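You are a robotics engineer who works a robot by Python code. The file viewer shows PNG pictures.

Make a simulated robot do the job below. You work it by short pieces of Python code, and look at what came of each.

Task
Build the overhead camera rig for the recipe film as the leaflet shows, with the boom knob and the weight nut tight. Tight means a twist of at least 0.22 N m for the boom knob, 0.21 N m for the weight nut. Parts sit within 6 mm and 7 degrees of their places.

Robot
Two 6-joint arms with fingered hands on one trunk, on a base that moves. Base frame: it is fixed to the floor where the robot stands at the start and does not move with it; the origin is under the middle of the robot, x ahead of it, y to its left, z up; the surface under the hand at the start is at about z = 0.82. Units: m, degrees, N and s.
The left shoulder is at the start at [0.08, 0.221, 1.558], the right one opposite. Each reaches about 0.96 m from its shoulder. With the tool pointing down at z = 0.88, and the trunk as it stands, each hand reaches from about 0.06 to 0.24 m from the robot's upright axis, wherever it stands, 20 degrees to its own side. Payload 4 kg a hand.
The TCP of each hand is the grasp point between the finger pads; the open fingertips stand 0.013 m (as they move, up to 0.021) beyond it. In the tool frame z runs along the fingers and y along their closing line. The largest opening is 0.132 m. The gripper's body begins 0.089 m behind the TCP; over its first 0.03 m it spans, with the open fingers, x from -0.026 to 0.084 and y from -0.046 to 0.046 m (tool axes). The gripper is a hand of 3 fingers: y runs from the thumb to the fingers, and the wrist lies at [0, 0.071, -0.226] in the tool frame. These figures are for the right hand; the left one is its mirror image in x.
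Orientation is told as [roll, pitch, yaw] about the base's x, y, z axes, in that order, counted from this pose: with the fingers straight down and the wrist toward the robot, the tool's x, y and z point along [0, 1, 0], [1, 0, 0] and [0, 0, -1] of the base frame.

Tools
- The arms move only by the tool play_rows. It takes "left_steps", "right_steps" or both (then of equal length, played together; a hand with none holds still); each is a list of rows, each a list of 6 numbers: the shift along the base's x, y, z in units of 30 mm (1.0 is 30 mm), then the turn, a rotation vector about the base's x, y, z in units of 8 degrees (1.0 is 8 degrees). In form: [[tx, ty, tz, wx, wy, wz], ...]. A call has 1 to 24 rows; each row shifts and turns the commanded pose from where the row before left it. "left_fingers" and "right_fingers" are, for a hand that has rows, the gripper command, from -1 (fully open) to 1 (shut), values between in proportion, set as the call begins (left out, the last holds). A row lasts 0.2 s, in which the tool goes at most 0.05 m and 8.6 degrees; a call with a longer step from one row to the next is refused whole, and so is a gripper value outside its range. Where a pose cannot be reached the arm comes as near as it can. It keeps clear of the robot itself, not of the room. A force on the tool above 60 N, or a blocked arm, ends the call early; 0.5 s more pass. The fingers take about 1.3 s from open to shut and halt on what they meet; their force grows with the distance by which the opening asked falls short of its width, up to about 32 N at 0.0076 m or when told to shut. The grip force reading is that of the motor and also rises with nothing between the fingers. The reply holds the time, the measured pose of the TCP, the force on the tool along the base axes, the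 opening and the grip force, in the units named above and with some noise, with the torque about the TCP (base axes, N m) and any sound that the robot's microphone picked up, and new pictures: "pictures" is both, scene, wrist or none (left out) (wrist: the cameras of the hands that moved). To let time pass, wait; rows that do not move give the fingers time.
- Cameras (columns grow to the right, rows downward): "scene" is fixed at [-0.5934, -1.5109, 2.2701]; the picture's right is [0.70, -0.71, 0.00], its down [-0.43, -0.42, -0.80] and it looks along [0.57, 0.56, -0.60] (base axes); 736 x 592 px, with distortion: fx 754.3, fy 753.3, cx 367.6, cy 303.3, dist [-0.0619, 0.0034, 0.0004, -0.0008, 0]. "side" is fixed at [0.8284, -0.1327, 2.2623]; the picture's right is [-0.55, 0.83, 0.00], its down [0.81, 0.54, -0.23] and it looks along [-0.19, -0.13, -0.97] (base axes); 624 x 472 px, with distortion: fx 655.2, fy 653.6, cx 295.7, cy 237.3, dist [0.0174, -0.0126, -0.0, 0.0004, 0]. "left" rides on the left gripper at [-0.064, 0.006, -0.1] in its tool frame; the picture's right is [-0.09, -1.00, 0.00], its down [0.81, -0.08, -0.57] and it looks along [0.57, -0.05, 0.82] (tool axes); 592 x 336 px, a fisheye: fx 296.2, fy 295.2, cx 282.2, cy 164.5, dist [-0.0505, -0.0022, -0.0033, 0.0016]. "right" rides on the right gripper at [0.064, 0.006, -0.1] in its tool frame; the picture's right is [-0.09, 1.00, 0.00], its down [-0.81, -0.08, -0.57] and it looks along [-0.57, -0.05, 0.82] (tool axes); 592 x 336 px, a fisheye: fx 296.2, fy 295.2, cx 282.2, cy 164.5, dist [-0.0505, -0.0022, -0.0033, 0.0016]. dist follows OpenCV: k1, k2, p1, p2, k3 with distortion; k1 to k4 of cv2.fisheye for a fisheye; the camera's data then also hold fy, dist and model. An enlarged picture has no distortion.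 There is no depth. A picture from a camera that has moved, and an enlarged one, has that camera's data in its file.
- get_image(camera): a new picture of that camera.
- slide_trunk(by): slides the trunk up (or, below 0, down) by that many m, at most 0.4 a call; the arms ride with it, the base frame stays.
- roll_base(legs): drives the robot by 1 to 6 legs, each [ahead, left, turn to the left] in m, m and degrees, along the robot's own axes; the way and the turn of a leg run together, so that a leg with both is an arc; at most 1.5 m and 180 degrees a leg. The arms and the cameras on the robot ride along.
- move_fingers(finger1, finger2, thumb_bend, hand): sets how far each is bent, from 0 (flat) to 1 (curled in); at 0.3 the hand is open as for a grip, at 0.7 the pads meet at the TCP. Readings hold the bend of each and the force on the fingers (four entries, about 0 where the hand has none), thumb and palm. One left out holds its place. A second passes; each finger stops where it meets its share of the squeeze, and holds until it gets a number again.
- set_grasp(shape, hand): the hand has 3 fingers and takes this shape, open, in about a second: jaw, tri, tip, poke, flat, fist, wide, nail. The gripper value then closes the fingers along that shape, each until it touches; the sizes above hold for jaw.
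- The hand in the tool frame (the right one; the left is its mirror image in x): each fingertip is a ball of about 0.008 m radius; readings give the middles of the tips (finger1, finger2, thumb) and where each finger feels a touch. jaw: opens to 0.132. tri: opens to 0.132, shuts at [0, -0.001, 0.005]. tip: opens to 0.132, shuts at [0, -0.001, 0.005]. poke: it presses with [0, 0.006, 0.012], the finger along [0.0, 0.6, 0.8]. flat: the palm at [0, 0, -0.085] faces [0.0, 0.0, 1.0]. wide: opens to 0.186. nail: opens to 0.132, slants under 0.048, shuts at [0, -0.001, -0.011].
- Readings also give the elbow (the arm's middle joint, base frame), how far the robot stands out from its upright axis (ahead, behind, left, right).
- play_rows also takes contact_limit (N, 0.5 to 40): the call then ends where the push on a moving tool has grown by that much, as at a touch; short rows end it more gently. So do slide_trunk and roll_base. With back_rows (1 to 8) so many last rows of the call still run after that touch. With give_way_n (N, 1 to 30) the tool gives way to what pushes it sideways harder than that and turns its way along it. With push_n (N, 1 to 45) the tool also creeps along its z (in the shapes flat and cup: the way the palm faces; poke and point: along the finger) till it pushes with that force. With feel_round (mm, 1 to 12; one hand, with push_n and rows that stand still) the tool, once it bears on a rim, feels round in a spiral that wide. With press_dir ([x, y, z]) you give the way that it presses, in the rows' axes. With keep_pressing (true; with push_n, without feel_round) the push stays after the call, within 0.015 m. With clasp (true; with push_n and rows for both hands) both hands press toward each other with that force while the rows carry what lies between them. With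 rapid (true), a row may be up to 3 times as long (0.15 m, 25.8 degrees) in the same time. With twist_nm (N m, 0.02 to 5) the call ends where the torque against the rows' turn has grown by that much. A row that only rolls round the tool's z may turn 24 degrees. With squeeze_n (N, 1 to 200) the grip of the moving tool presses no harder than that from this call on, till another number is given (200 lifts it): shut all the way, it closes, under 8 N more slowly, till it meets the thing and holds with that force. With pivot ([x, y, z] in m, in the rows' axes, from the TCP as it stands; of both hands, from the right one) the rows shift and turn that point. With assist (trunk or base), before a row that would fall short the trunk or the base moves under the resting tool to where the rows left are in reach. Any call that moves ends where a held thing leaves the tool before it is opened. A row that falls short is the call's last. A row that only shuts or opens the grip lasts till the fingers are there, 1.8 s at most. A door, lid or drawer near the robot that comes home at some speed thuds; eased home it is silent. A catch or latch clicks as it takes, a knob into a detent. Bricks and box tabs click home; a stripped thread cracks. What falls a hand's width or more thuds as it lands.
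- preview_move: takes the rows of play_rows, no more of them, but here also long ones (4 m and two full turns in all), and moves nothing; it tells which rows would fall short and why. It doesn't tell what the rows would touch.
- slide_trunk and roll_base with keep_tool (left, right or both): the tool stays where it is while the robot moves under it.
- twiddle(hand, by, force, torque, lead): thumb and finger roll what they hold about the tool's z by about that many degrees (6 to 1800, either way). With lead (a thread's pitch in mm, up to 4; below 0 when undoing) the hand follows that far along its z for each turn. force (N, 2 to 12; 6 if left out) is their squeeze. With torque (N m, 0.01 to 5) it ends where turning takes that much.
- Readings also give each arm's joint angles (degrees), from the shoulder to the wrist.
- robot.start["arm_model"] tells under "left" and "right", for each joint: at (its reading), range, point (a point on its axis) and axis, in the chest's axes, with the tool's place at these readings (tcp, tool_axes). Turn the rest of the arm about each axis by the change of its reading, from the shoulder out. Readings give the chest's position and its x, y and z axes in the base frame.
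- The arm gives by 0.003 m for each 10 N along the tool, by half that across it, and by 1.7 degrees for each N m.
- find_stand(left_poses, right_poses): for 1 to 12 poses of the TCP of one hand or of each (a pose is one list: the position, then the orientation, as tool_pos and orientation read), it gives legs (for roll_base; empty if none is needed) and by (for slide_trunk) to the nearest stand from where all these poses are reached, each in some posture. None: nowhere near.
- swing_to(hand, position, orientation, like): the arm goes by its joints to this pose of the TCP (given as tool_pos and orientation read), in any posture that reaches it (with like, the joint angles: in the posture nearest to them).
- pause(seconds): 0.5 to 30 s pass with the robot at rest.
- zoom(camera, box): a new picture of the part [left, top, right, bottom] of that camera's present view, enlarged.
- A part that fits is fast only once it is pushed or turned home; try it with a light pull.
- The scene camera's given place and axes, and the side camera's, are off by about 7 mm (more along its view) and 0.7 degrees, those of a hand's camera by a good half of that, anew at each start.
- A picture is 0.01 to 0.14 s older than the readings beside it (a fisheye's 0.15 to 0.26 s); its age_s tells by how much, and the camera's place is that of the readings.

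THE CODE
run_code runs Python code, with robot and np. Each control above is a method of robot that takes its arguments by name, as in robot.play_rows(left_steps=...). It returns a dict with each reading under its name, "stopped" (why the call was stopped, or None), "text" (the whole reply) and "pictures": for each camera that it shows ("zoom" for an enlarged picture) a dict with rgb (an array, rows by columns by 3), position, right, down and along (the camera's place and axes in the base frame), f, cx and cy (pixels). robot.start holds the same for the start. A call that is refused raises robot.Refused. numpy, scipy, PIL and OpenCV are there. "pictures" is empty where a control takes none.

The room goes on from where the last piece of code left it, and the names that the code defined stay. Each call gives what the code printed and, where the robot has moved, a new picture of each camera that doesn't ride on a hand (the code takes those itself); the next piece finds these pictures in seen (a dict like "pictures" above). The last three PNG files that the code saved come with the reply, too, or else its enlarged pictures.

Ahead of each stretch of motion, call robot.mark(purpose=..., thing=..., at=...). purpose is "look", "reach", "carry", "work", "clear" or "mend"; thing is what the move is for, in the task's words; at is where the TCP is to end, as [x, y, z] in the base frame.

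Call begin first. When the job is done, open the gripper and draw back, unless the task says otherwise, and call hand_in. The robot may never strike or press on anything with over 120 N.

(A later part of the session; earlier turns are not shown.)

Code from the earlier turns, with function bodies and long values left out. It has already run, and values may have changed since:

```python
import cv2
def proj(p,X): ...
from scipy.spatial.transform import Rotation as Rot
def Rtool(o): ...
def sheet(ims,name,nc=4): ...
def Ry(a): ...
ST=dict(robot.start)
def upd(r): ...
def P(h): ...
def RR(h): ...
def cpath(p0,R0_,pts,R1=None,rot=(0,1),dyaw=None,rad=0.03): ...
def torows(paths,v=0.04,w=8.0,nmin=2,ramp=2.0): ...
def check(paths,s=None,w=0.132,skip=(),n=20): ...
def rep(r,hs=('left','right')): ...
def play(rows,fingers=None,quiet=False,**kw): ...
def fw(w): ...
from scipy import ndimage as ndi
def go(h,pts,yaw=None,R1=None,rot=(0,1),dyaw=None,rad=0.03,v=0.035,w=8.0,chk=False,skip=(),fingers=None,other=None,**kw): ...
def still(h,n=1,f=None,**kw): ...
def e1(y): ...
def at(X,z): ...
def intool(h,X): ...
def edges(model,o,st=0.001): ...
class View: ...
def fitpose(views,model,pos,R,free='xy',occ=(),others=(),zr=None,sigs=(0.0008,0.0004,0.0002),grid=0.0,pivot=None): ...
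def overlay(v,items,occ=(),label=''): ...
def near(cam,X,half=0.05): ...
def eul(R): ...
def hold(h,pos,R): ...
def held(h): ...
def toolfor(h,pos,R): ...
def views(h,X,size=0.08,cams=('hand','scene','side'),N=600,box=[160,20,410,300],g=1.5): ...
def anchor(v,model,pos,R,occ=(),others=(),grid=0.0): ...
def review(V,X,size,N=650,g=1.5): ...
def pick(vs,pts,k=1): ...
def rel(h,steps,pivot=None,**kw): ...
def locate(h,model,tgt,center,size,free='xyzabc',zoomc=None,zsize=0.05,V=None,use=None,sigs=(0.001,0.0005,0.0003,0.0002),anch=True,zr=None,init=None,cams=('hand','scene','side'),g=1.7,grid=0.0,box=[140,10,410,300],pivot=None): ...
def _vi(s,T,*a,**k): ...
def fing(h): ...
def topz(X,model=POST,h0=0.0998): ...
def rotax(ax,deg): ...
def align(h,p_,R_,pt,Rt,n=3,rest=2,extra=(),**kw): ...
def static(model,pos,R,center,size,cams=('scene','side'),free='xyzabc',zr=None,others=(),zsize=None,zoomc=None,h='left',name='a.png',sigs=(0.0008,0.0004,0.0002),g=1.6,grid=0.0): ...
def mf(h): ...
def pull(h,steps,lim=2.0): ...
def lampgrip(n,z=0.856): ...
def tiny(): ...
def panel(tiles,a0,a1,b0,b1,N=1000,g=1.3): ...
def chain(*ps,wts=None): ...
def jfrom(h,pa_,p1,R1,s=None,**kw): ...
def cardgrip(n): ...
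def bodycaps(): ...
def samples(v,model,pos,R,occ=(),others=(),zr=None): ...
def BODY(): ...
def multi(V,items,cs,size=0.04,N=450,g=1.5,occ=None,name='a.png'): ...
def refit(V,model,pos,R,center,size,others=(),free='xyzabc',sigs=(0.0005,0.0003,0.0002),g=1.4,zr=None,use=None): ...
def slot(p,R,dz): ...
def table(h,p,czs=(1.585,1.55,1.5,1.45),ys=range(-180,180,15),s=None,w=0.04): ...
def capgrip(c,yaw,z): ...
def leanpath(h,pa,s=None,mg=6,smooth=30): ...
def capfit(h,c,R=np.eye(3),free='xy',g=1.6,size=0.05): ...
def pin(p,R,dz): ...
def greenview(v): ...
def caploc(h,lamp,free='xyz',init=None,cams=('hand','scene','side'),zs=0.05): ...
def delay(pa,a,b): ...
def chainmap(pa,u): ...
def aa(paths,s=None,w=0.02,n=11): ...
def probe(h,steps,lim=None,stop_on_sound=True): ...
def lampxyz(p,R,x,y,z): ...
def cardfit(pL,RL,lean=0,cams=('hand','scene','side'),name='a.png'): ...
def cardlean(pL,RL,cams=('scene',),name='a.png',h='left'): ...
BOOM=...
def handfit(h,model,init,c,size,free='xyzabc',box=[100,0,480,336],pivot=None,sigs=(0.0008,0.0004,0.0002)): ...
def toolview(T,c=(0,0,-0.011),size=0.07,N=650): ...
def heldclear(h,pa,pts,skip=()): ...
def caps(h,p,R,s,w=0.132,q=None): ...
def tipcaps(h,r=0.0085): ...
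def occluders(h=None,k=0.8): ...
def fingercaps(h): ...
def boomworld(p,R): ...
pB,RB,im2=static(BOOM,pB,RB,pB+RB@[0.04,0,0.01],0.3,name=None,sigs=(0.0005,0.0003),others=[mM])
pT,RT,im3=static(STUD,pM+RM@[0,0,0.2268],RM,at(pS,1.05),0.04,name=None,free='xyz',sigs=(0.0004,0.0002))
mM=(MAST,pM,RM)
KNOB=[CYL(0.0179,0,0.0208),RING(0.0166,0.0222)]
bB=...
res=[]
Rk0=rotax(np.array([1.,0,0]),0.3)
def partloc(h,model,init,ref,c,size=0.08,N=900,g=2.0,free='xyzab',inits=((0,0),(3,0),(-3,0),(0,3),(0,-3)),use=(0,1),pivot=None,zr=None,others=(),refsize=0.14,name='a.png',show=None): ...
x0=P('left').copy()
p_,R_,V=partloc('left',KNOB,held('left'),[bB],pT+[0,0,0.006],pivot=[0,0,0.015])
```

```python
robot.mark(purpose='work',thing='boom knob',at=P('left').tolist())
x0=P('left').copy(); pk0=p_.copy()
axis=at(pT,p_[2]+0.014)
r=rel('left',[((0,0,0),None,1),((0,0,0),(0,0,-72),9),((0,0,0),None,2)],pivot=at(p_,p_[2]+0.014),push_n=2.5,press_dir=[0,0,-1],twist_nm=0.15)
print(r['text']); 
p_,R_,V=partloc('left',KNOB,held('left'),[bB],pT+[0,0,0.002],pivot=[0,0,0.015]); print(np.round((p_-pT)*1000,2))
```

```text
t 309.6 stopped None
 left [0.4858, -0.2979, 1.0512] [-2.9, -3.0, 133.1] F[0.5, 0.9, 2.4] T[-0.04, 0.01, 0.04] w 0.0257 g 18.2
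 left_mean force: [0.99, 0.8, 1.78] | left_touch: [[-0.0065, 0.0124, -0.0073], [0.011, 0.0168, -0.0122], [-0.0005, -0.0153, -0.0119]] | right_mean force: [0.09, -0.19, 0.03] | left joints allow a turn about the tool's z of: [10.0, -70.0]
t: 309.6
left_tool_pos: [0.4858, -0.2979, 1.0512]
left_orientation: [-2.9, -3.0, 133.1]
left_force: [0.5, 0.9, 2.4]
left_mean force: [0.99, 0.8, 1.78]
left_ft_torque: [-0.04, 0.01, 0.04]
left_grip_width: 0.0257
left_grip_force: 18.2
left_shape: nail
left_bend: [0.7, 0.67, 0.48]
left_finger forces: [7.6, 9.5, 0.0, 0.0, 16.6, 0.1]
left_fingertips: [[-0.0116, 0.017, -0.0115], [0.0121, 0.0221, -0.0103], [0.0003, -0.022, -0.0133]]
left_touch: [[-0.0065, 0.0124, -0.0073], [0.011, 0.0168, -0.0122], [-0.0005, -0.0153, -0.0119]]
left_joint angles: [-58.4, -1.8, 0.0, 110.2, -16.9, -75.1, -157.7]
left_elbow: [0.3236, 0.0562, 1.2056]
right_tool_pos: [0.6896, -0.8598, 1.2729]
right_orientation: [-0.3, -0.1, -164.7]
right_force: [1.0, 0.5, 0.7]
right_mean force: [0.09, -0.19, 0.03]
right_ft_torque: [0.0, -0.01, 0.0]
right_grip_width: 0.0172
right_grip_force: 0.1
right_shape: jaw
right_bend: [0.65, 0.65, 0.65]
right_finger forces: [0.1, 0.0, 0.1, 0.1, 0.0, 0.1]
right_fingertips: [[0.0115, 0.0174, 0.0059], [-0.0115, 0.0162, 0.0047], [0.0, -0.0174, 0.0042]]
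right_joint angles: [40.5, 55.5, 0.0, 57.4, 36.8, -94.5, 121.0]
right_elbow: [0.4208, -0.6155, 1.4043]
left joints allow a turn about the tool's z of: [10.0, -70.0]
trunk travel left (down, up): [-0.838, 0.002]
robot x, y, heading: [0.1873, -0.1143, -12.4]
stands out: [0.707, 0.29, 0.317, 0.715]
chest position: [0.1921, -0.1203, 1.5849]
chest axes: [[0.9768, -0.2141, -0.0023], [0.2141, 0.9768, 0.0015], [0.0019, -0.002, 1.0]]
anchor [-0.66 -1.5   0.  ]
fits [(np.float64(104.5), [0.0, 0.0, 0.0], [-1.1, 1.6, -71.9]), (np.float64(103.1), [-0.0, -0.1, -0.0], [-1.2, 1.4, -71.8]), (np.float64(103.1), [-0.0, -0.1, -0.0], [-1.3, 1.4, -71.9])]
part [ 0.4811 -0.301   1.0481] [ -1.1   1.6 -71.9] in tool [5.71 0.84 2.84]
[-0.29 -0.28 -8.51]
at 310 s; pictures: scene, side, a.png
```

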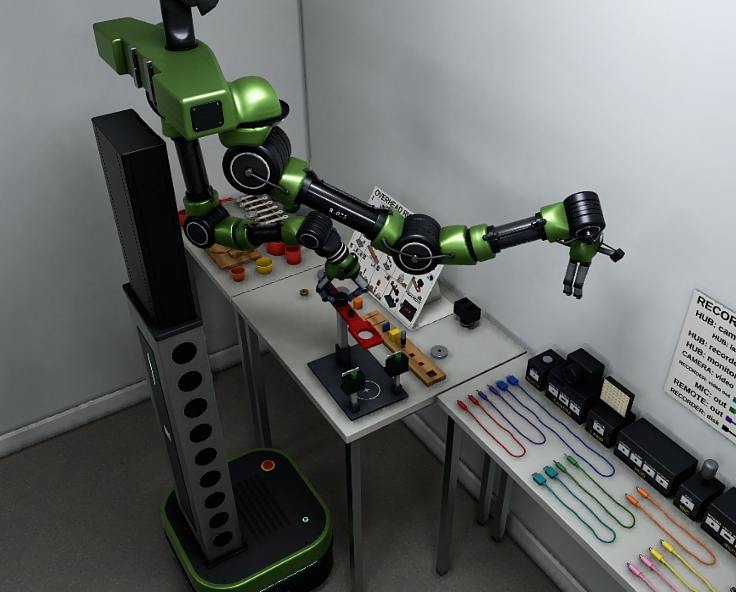

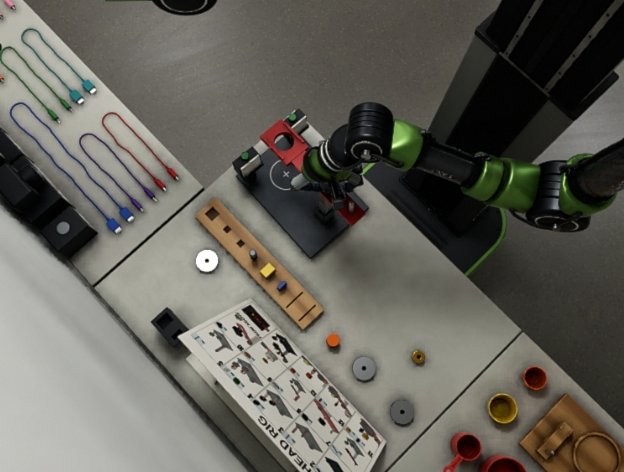

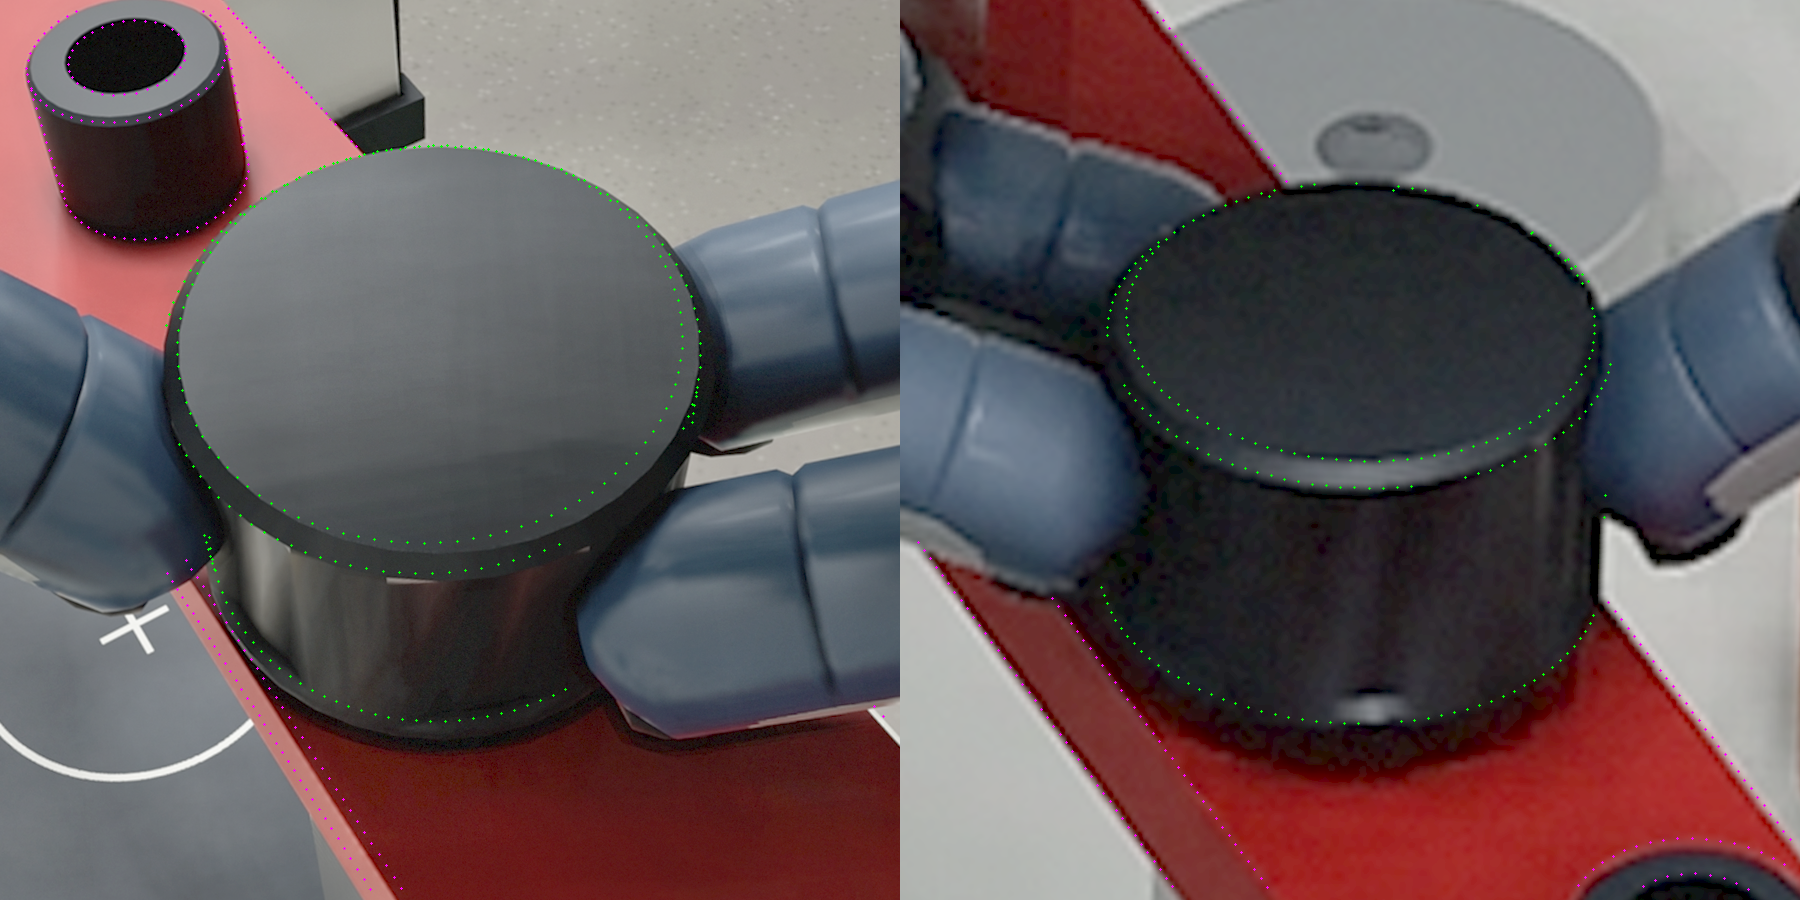

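```python
robot.mark(purpose='work',thing='boom knob',at=[0.4812,-0.3007,1.0528])
r=still('left',2,f=fw(0.042),quiet=True)
pa=cpath(P('left'),RR('left'),[[0.4812,-0.3007,1.0528]],Rtool([0,0,-157]))
check({'left':pa},w=0.042,skip=('mast',))
r=play({'left':np.vstack([torows({'left':pa},0.01,8.4,ramp=1)['left'],np.zeros((2,6))])}); fing('left')
pB,RB,im2=static(BOOM,pB,RB,pB+RB@[0.04,0,0.01],0.3,name=None,sigs=(0.0008,0.0005,0.0003),others=[mM]); bB=(BOOM,pB,RB)
p_,R_,V=partloc('left',KNOB,(at(pT,1.048),np.eye(3)),[bB],pT+[0,0,0.002],pivot=[0,0,0.015],inits=((0,0),)); print(np.round((p_-pT)*1000,2))
ph,Rh,w0=handfit('left',KNOB,(p_,R_),p_+[0,0,0.012],0.09,free='xy')
```

```text
left clear (0.005, 'tip', 'boom', 0) margin 6.8 Dmax 0.521 zmin 1.049 maxjump 4.0 end [ -63.    7.  100.  -42. -108.  -94.]
arm-arm 0.159
t 313.4 stopped None
 left [0.4817, -0.301, 1.0532] [0.0, -0.1, -157.5] F[0.2, 0.0, 0.2] T[0.03, -0.03, 0.01] w 0.0418 g 0.1
 left_mean force: [-0.04, -0.28, -0.14] | right_mean force: [-0.12, -0.49, -0.1] | left joints allow a turn about the tool's z of: [80.0, -10.0]
  tips [[-0.0121, 0.0286, -0.0104], [0.0118, 0.0293, -0.0105], [-0.0001, -0.0298, -0.0123]] forces [0.0, 0.0, 0.0, 0.1, 0.0, 0.0] bend [0.61, 0.61, 0.48]
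static [ 0.481  -0.3003  1.0321] [   0.3    4.8 -104.6]
anchor [ 1.77 -0.41  0.  ]
fits [(np.float64(109.3), [0.0, 0.0, 0.0], [-3.1, 2.8, -0.1])]
part [ 0.4794 -0.3027  1.0475] [-3.1  2.8 -0.1] in tool [0.68 2.77 5.7 ]
[-1.96 -2.   -9.14]
in tool [1.48 1.38 5.7 ] [0. 0. 0.]
at 313 s; pictures: scene, side, a.png
```

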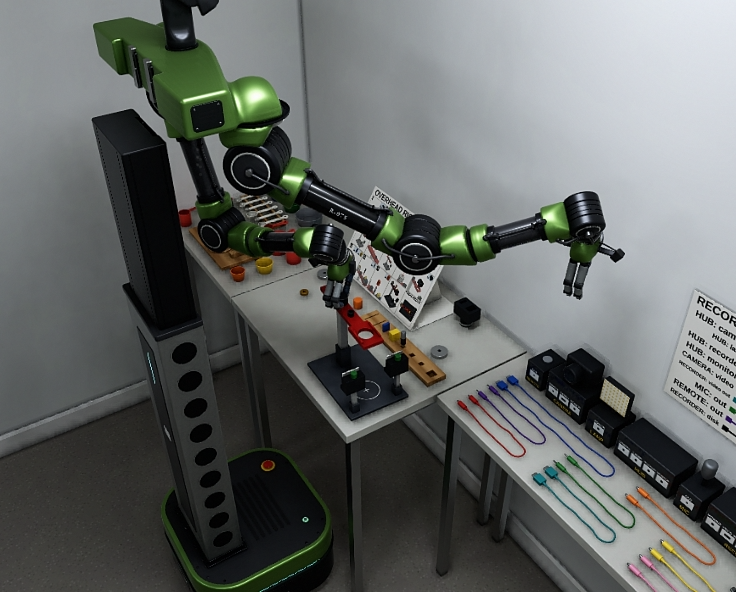

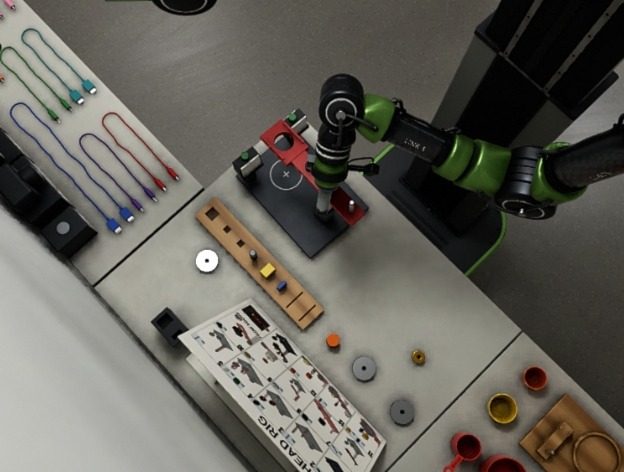

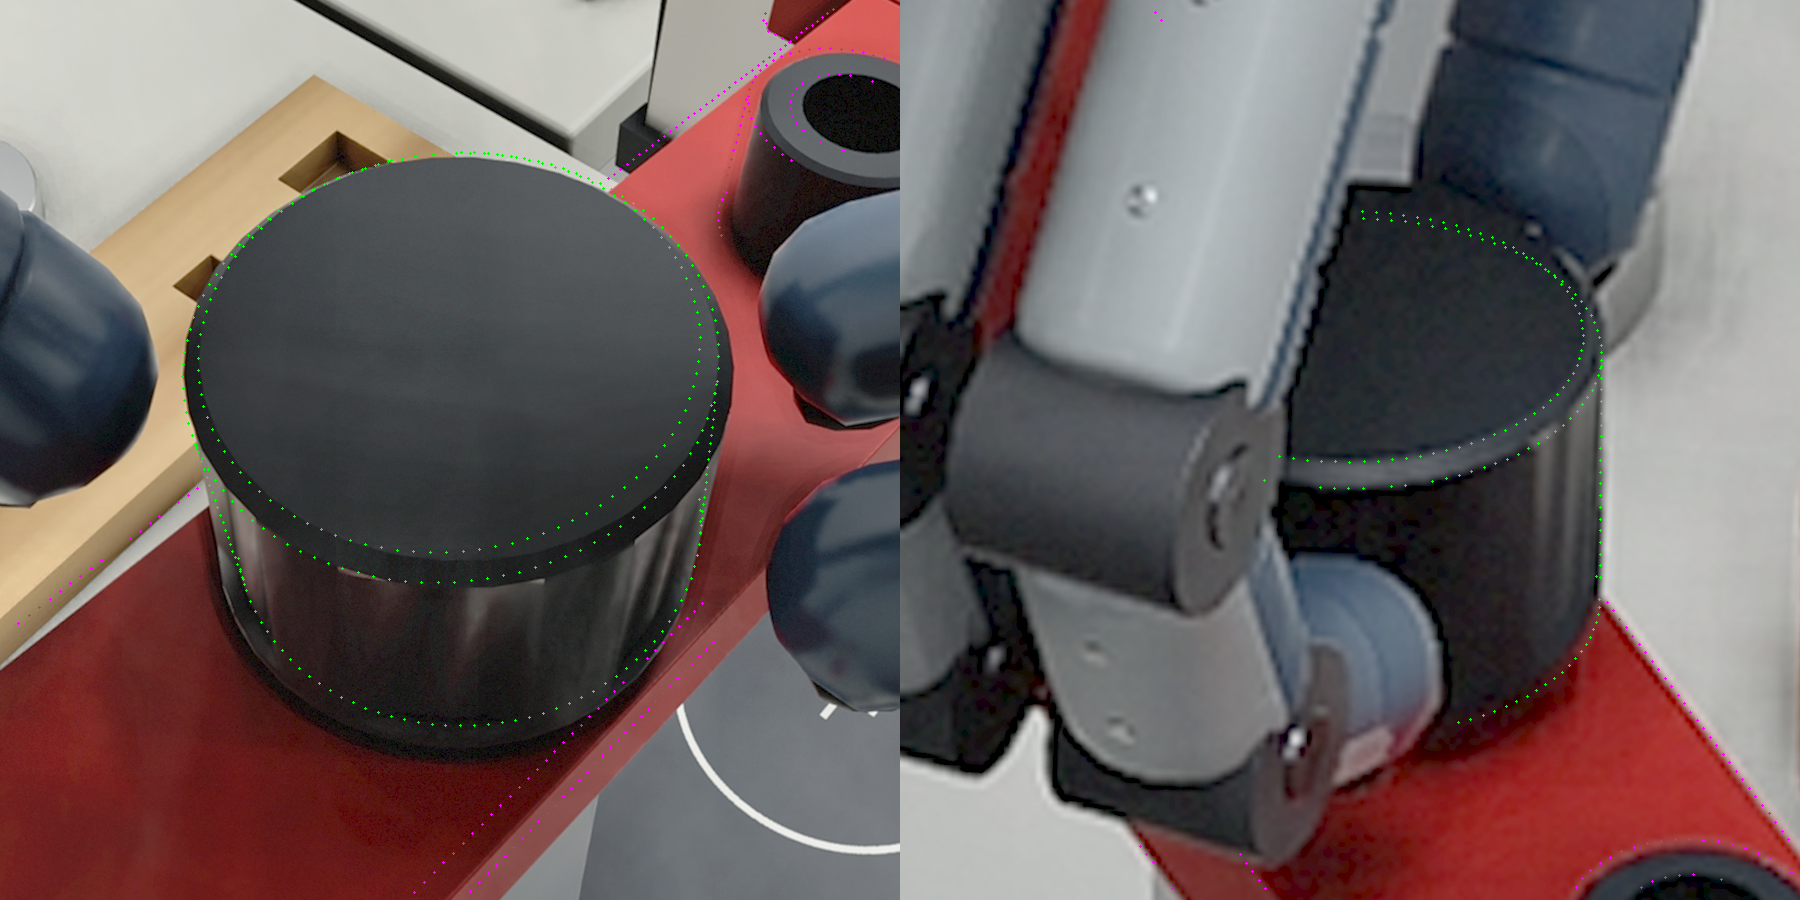

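```python
ph,Rh,w0=handfit('left',KNOB,(at(pT,1.048),np.eye(3)),at(pT,1.06),0.09,free='xyz',sigs=(0.001,0.0005,0.0002,0.0001)); print(np.round((ph-pT)*1000,2))
W=views('left',at(pT,1.06),0.08,('scene',),1000,g=2)
ps,Rs=fitpose(W,KNOB,at(pT,1.048),np.eye(3),'z',occluders(),sigs=(0.0006,0.0003,0.0002)); print(np.round((ps-pT)*1000,2))
sheet([cv2.resize(overlay(w0,[(KNOB,ph,Rh)]),(950,950)),cv2.resize(overlay(W[0],[(KNOB,ps,Rs)],occluders()),(950,950))],'a.png',2)
```

```text
in tool [-0.6   0.75  4.  ] [ 3.8  -1.77 -0.01]
[-0.57 -0.05 -7.44]
[ 0.    0.   -8.78]
at 313 s; pictures: a.png
```

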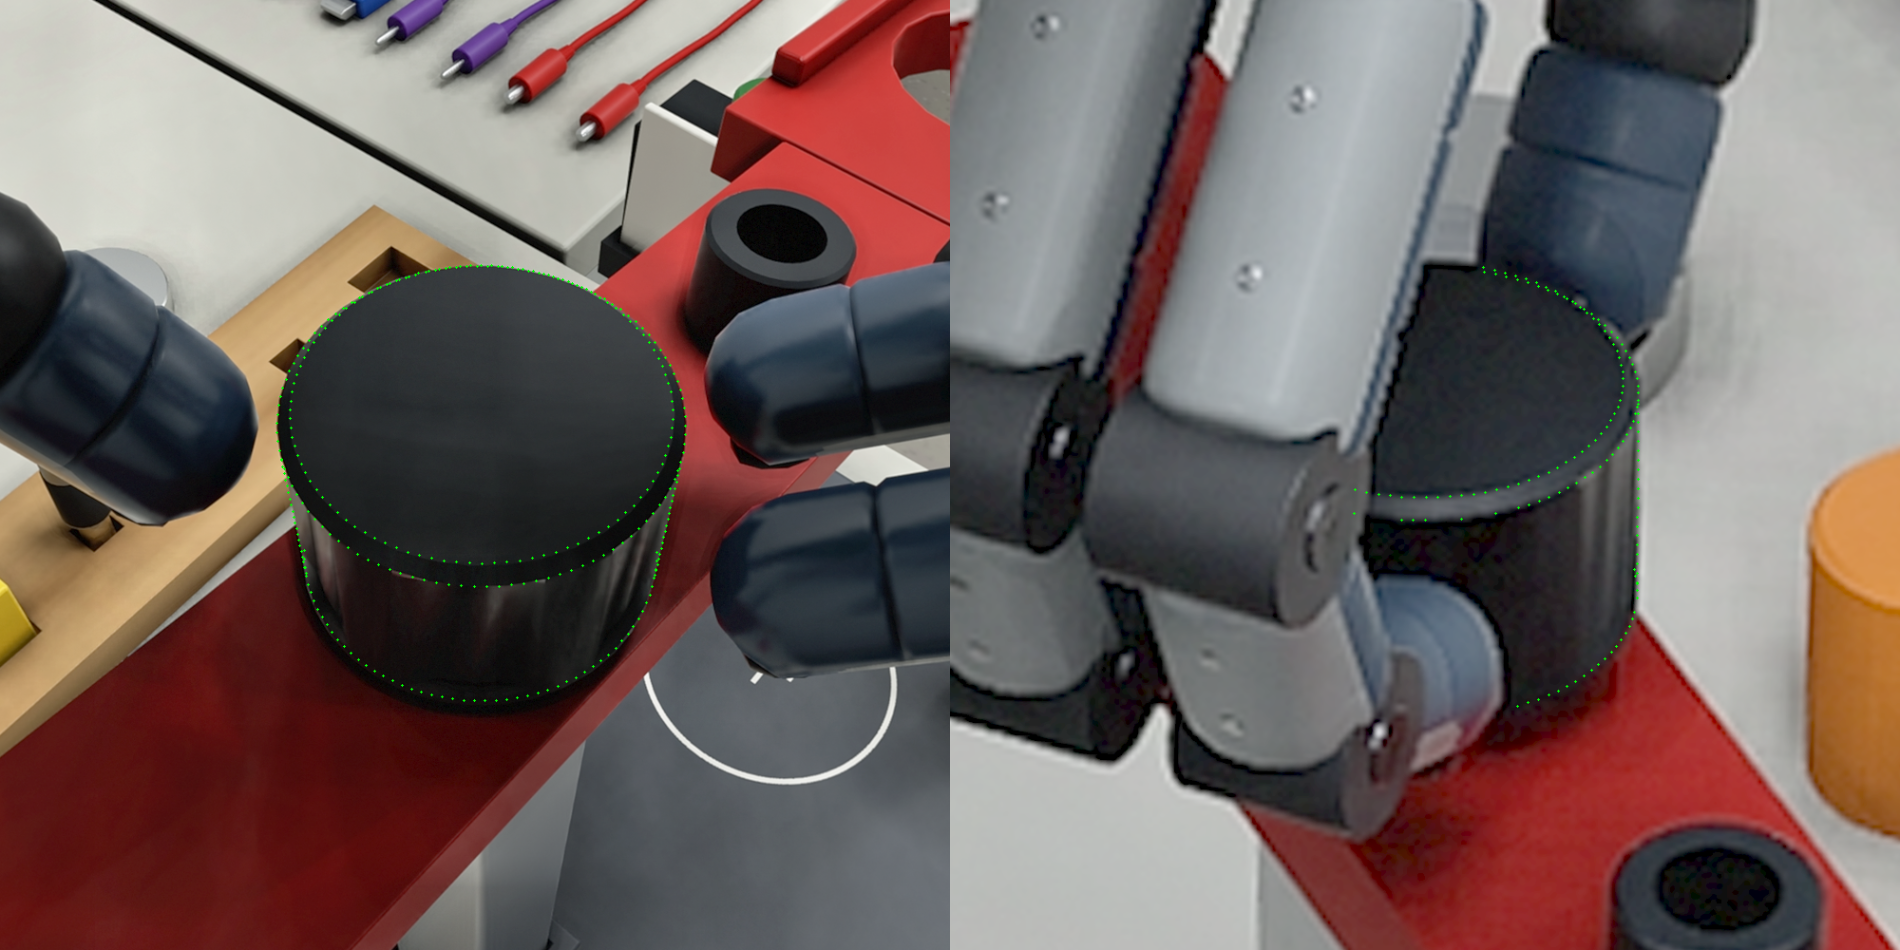

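```python
robot.mark(purpose='work',thing='boom knob',at=[0.4812,-0.3007,1.048])
r=upd(robot.twiddle(hand='left',by=360,force=8,torque=0.15,lead=2.0)); rep(r,['left']); fing('left')
def knobz(z0):
    W=views('left',at(pT,z0+0.012),0.08,('scene',),1000,g=2)
    ps,Rs=fitpose(W,KNOB,at(pT,z0),np.eye(3),'z',occluders(),sigs=(0.001,0.0006,0.0003,0.0002)); print('scene z',np.round((ps-pT)*1000,2))
    ph,Rh,w0=handfit('left',KNOB,(ps+[0,0,0.001],np.eye(3)),at(pT,z0+0.012),0.09,free='xyz',sigs=(0.001,0.0005,0.0002,0.0001))
    sheet([cv2.resize(overlay(w0,[(KNOB,ph,Rh)]),(900,900)),cv2.resize(overlay(W[0],[(KNOB,ps,Rs)],occluders()),(900,900))],'a.png',2); return ps
ps=knobz(1.046)
pB,RB,im2=static(BOOM,pB,RB,pB+RB@[0.04,0,0.01],0.3,name=None,sigs=(0.001,0.0005,0.0003),others=[mM]); bB=(BOOM,pB,RB)
```

```text
t 369.8 stopped None
 left [0.4822, -0.3006, 1.05] [-0.4, -1.4, 173.3] F[0.7, 0.7, 0.5] T[-0.01, 0.02, -0.02] w 0.0392 g 0.1
 left_mean force: [-0.05, -0.14, -0.35] | right_mean force: [0.0, 0.03, 0.18] | fingers rolled: 360.0 | strokes: 8
  tips [[-0.0116, 0.0277, -0.0104], [0.0119, 0.0284, -0.0106], [0.0006, -0.0292, -0.0121]] forces [0.0, 0.1, 0.0, 0.0, 0.1, 0.0] bend [0.62, 0.62, 0.48]
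scene z [ 0.    0.   -9.94]
in tool [-0.9   0.69  2.08] [  4.43  -1.92 -29.24]
static [ 0.4812 -0.3003  1.0321] [   0.3    4.8 -104.6]
at 370 s; pictures: scene, side, a.png
```

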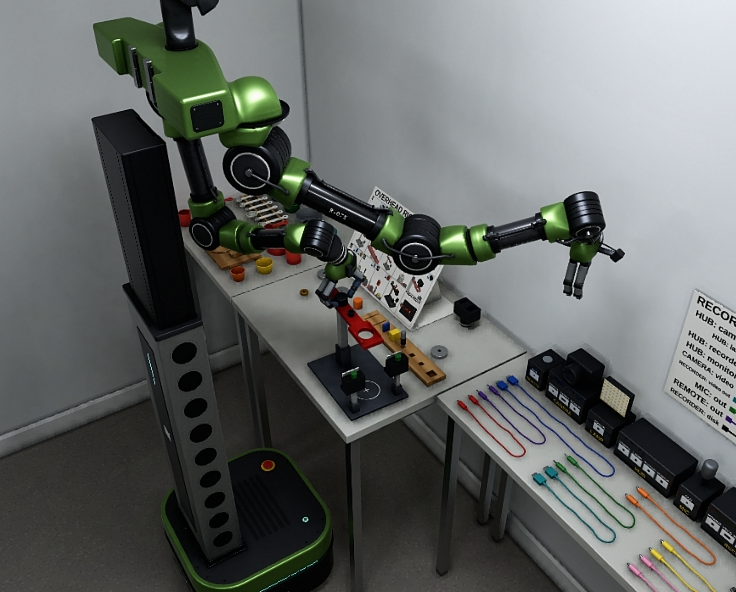

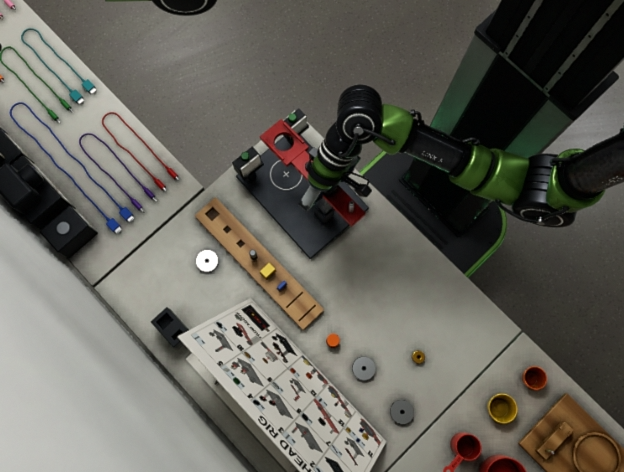

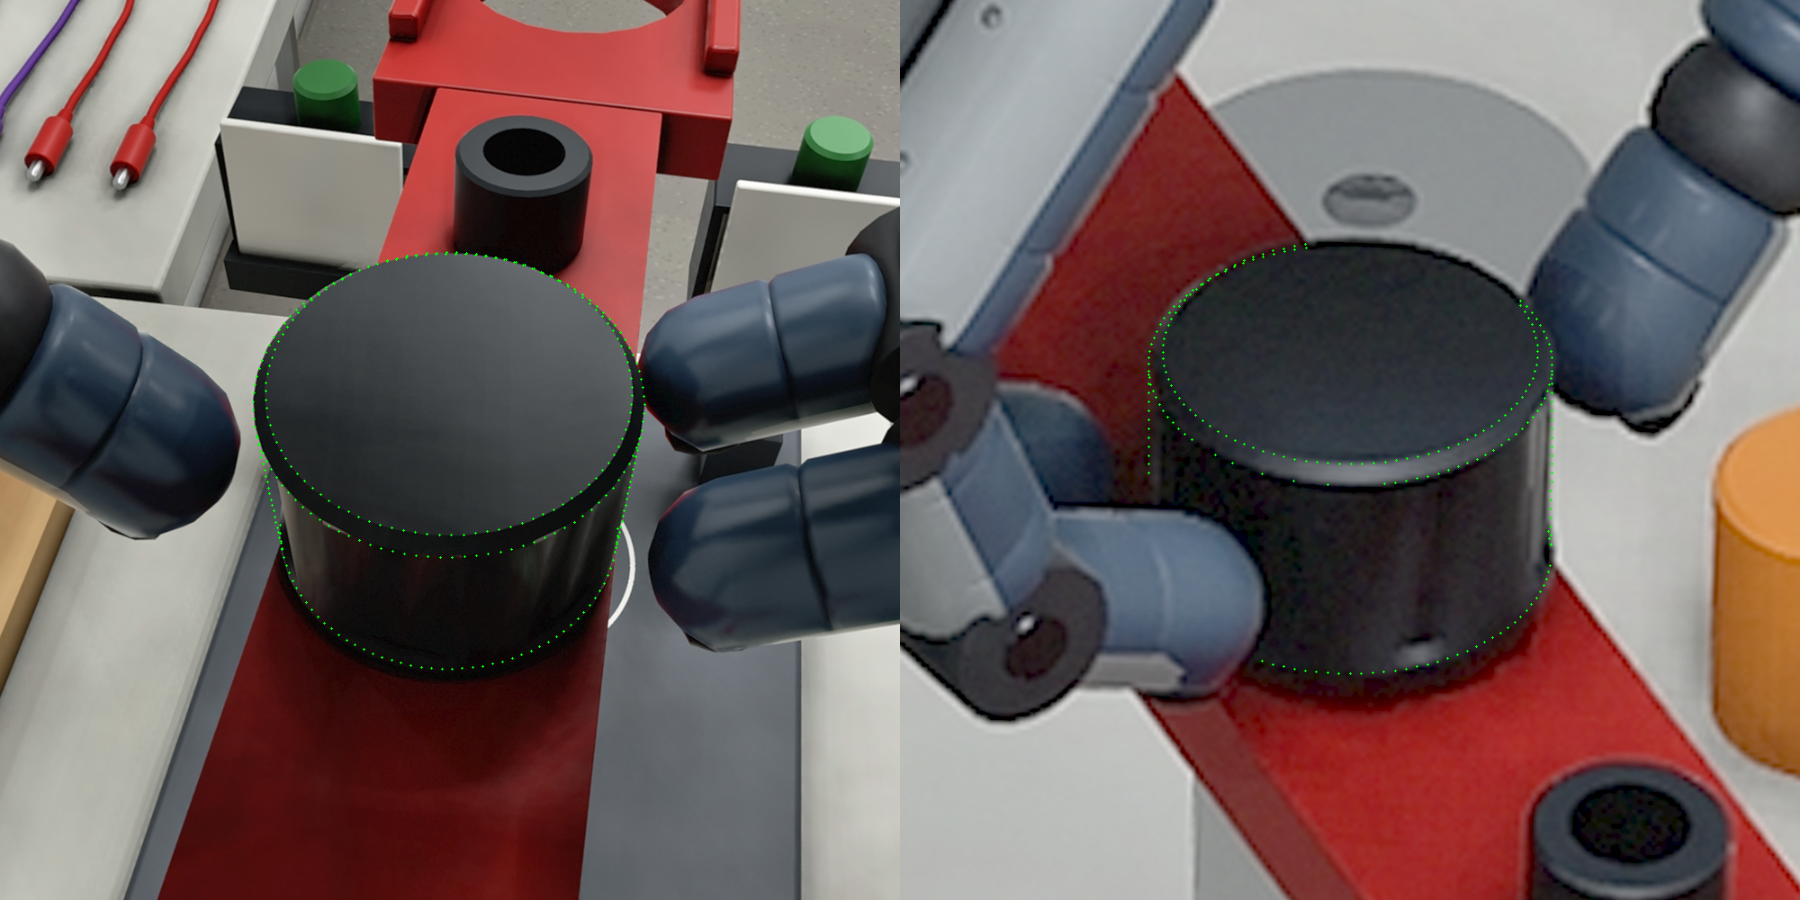

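```python
def rollrows(deg,per):
    n=int(np.ceil(abs(deg)/per)); return np.array([[0,0,0,0,0,deg/n/8]]*n)
def stroke(h,deg,wopen,sq=12,tw=0.12,per=16.5,pitch=0.00125,back=True):
    """grip, turn clockwise by deg, let go, turn back; returns the angle turned and whether the twist stopped it"""
    y0=ST[h+'_orientation'][2]
    r=play({h:np.zeros((1,6))},fingers={h:1},squeeze_n=sq,quiet=True); g=ST[h+'_grip_force']; tp=ST[h+'_fingertips']
    r=play({h:rollrows(-deg,per)},twist_nm=tw,quiet=True); dy=(y0-ST[h+'_orientation'][2])%360
    print('t %.1f turned %.0f g %.0f/%.0f F %s Tz %.2f tips %s %s'%(r['t'],dy,g,ST[h+'_grip_force'],ST[h+'_force'],ST[h+'_ft_torque'][2],[round(t[1]*1000,1) for t in tp],r['stopped'] or ''),[l for l in r['text'].split('\n') if 'heard' in l])
    if r['stopped'] or not back: return dy,bool(r['stopped'])
    r=play({h:np.vstack([np.zeros((1,6)),rollrows(deg,per+4),[[0,0,-pitch*deg/360/0.03,0,0,0]]])},fingers={h:fw(wopen)},quiet=True)
    return dy,bool(r['stopped'])
robot.mark(purpose='work',thing='boom knob',at=[0.4812,-0.3007,1.047])
r=go('left',P('left')+RR('left')@np.array([-0.0005,0.0002,0])+[0,0,0.0008],yaw=-157,w=8.4)
tot=0
for i in range(5):
    dy,st=stroke('left',80,0.039); tot+=dy
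    if st: break
print(tot,P('left'),ST['left_orientation'])
ps=knobz(1.0453)
pB,RB,im2=static(BOOM,pB,RB,pB+RB@[0.04,0,0.01],0.3,name=None,sigs=(0.002,0.001,0.0005,0.0003),others=[mM]); bB=(BOOM,pB,RB)
```

```text
t 371.5 stopped None
 left [0.4837, -0.3002, 1.0505] [-0.3, 0.1, -157.2] F[-1.2, 0.4, 0.2] T[0.0, 0.0, 0.01] w 0.0392 g 0.0
 left joints allow a turn about the tool's z of: [80.0, -10.0]
t 375.1 turned 80 g 12/9 F [0.7, -0.2, 0.3] Tz 0.06 tips [22.2, 23.0, -21.6]  []
t 381.2 turned 80 g 9/9 F [-0.6, 0.9, 0.0] Tz 0.04 tips [21.3, 21.6, -23.7]  []
t 387.0 turned 80 g 10/12 F [0.3, 0.3, -0.2] Tz 0.03 tips [20.8, 20.9, -23.1]  []
t 392.4 turned 80 g 12/10 F [1.3, -0.6, 0.4] Tz 0.06 tips [21.2, 21.6, -23.5]  []
t 398.2 turned 80 g 12/12 F [0.6, -0.2, -1.5] Tz 0.04 tips [20.6, 21.1, -23.0]  []
399.5 [ 0.4827 -0.3006  1.0493] [-0.2, 0.1, -157.0]
scene z [  0.     0.   -10.72]
in tool [-1.35 -0.92  4.84] [ 3.61 -1.55  0.49]
static [ 0.4813 -0.2999  1.032 ] [   0.3    4.6 -105.1]
at 401 s; pictures: scene, side, a.png
```

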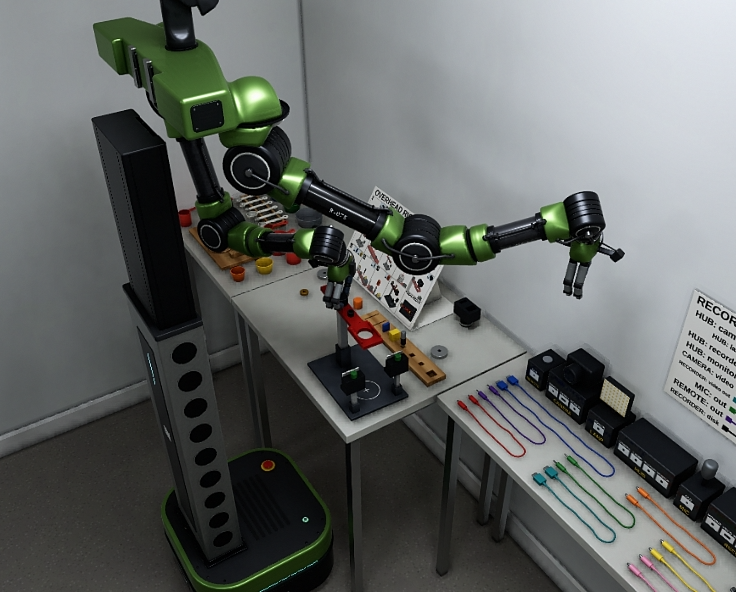

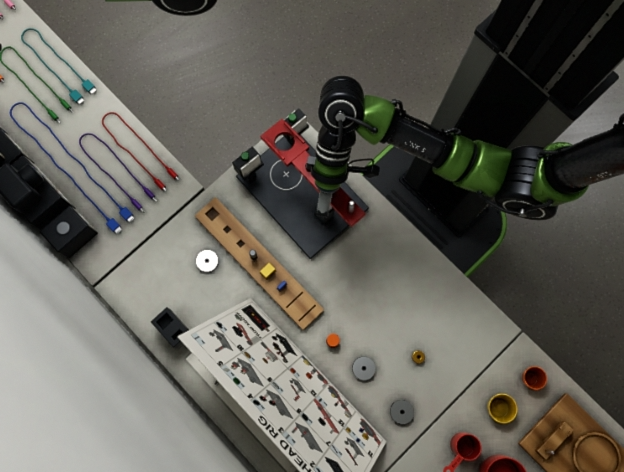

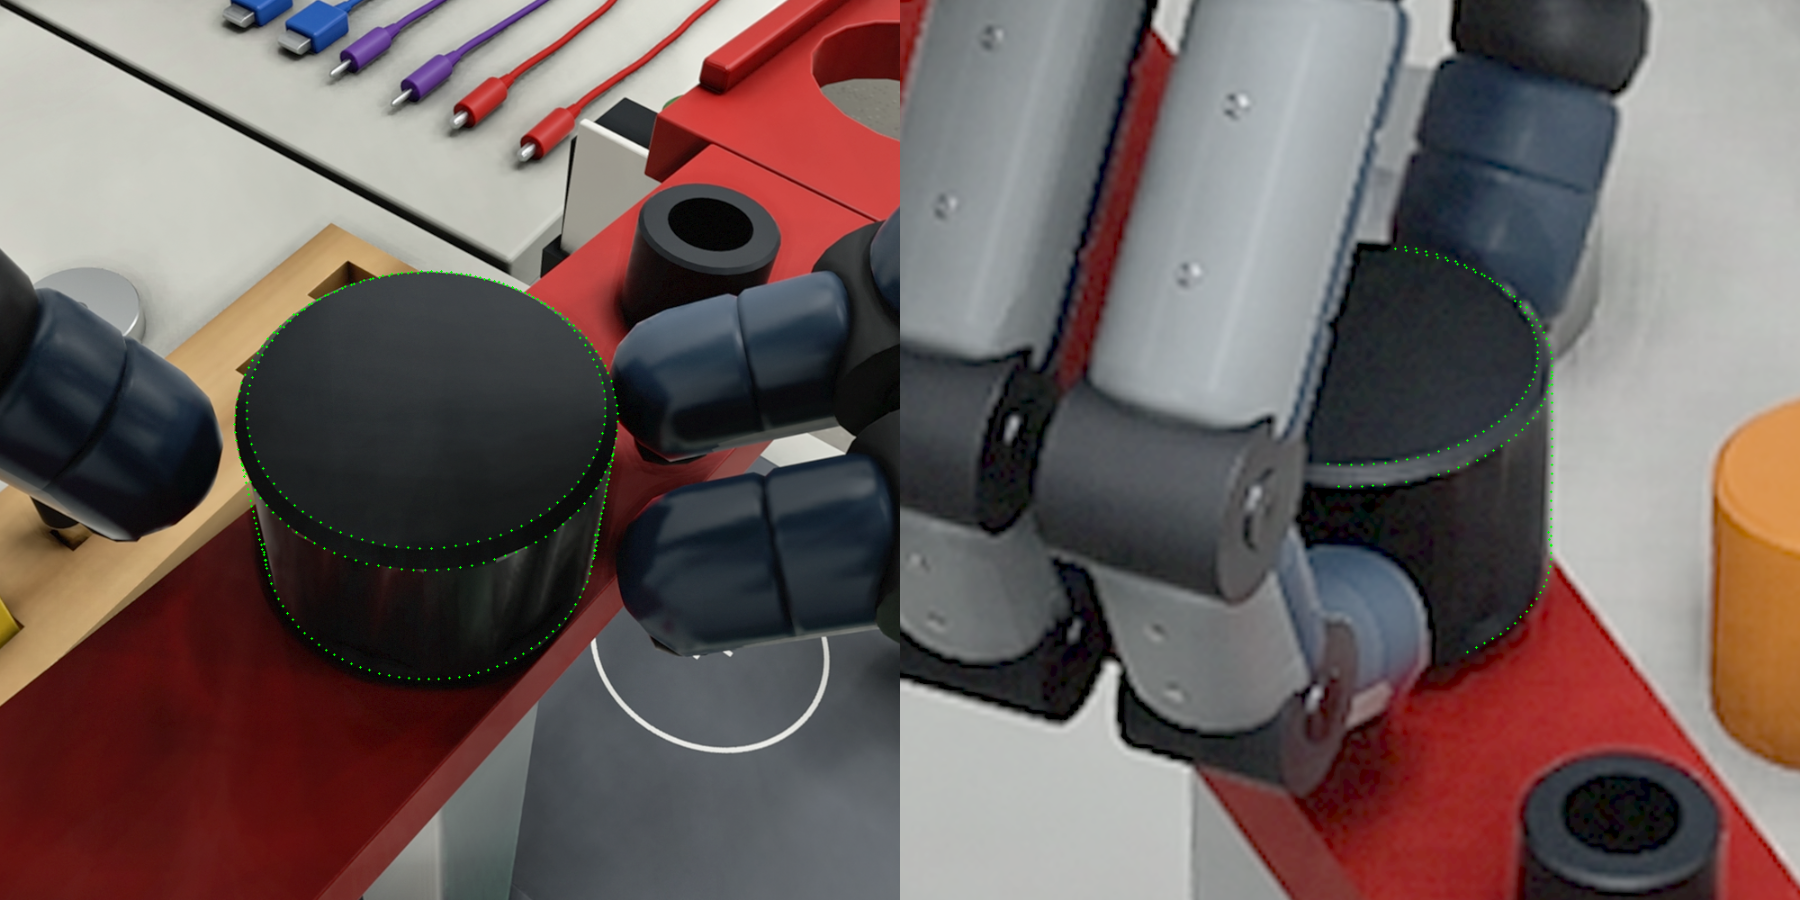

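```python
robot.mark(purpose='work',thing='boom knob',at=[0.4812,-0.3007,1.047])
for i in range(6):
    dy,st=stroke('left',80,0.039); tot+=dy
    if st: break
print(tot,P('left'),ST['left_orientation'])
ps=knobz(1.044)
for a in(-1,-3):
    p2,R2,im2=static(BOOM,pB-[0,0,0.0004],RB@Ry(a),pB+RB@[0.04,0,0.01],0.3,name=None,sigs=(0.002,0.001,0.0005,0.0003),others=[mM])
pB,RB=p2,R2; bB=(BOOM,pB,RB); sheet(im2,'c.png')
```

```text
t 404.8 turned 80 g 9/12 F [-0.1, -0.3, -0.2] Tz 0.05 tips [21.8, 22.3, -22.2]  []
t 410.3 turned 80 g 11/12 F [0.0, -1.4, -0.4] Tz 0.09 tips [22.3, 22.2, -21.7]  []
t 415.7 turned 80 g 12/13 F [-1.5, -1.8, 0.1] Tz 0.02 tips [22.0, 21.3, -23.5]  []
t 421.0 turned 80 g 8/12 F [0.2, -1.4, 0.3] Tz 0.06 tips [22.4, 20.8, -23.3]  []
t 426.2 turned 80 g 8/11 F [0.8, -0.9, 0.4] Tz 0.04 tips [21.4, 21.9, -23.2]  []
t 431.6 turned 80 g 9/12 F [-0.7, -0.1, -0.3] Tz 0.08 tips [20.3, 20.9, -23.8]  []
878.5 [ 0.4812 -0.2991  1.0475] [-0.1, 0.3, -157.1]
scene z [  0.     0.   -12.89]
in tool [ 1.82 -0.58  2.4 ] [ 3.4  -1.65  0.4 ]
static [ 0.4816 -0.3007  1.0315] [   0.4    1.5 -105.9]
static [ 0.4816 -0.3007  1.0315] [   0.4    1.5 -106. ]
at 434 s; pictures: scene, side, a.png, c.png
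```

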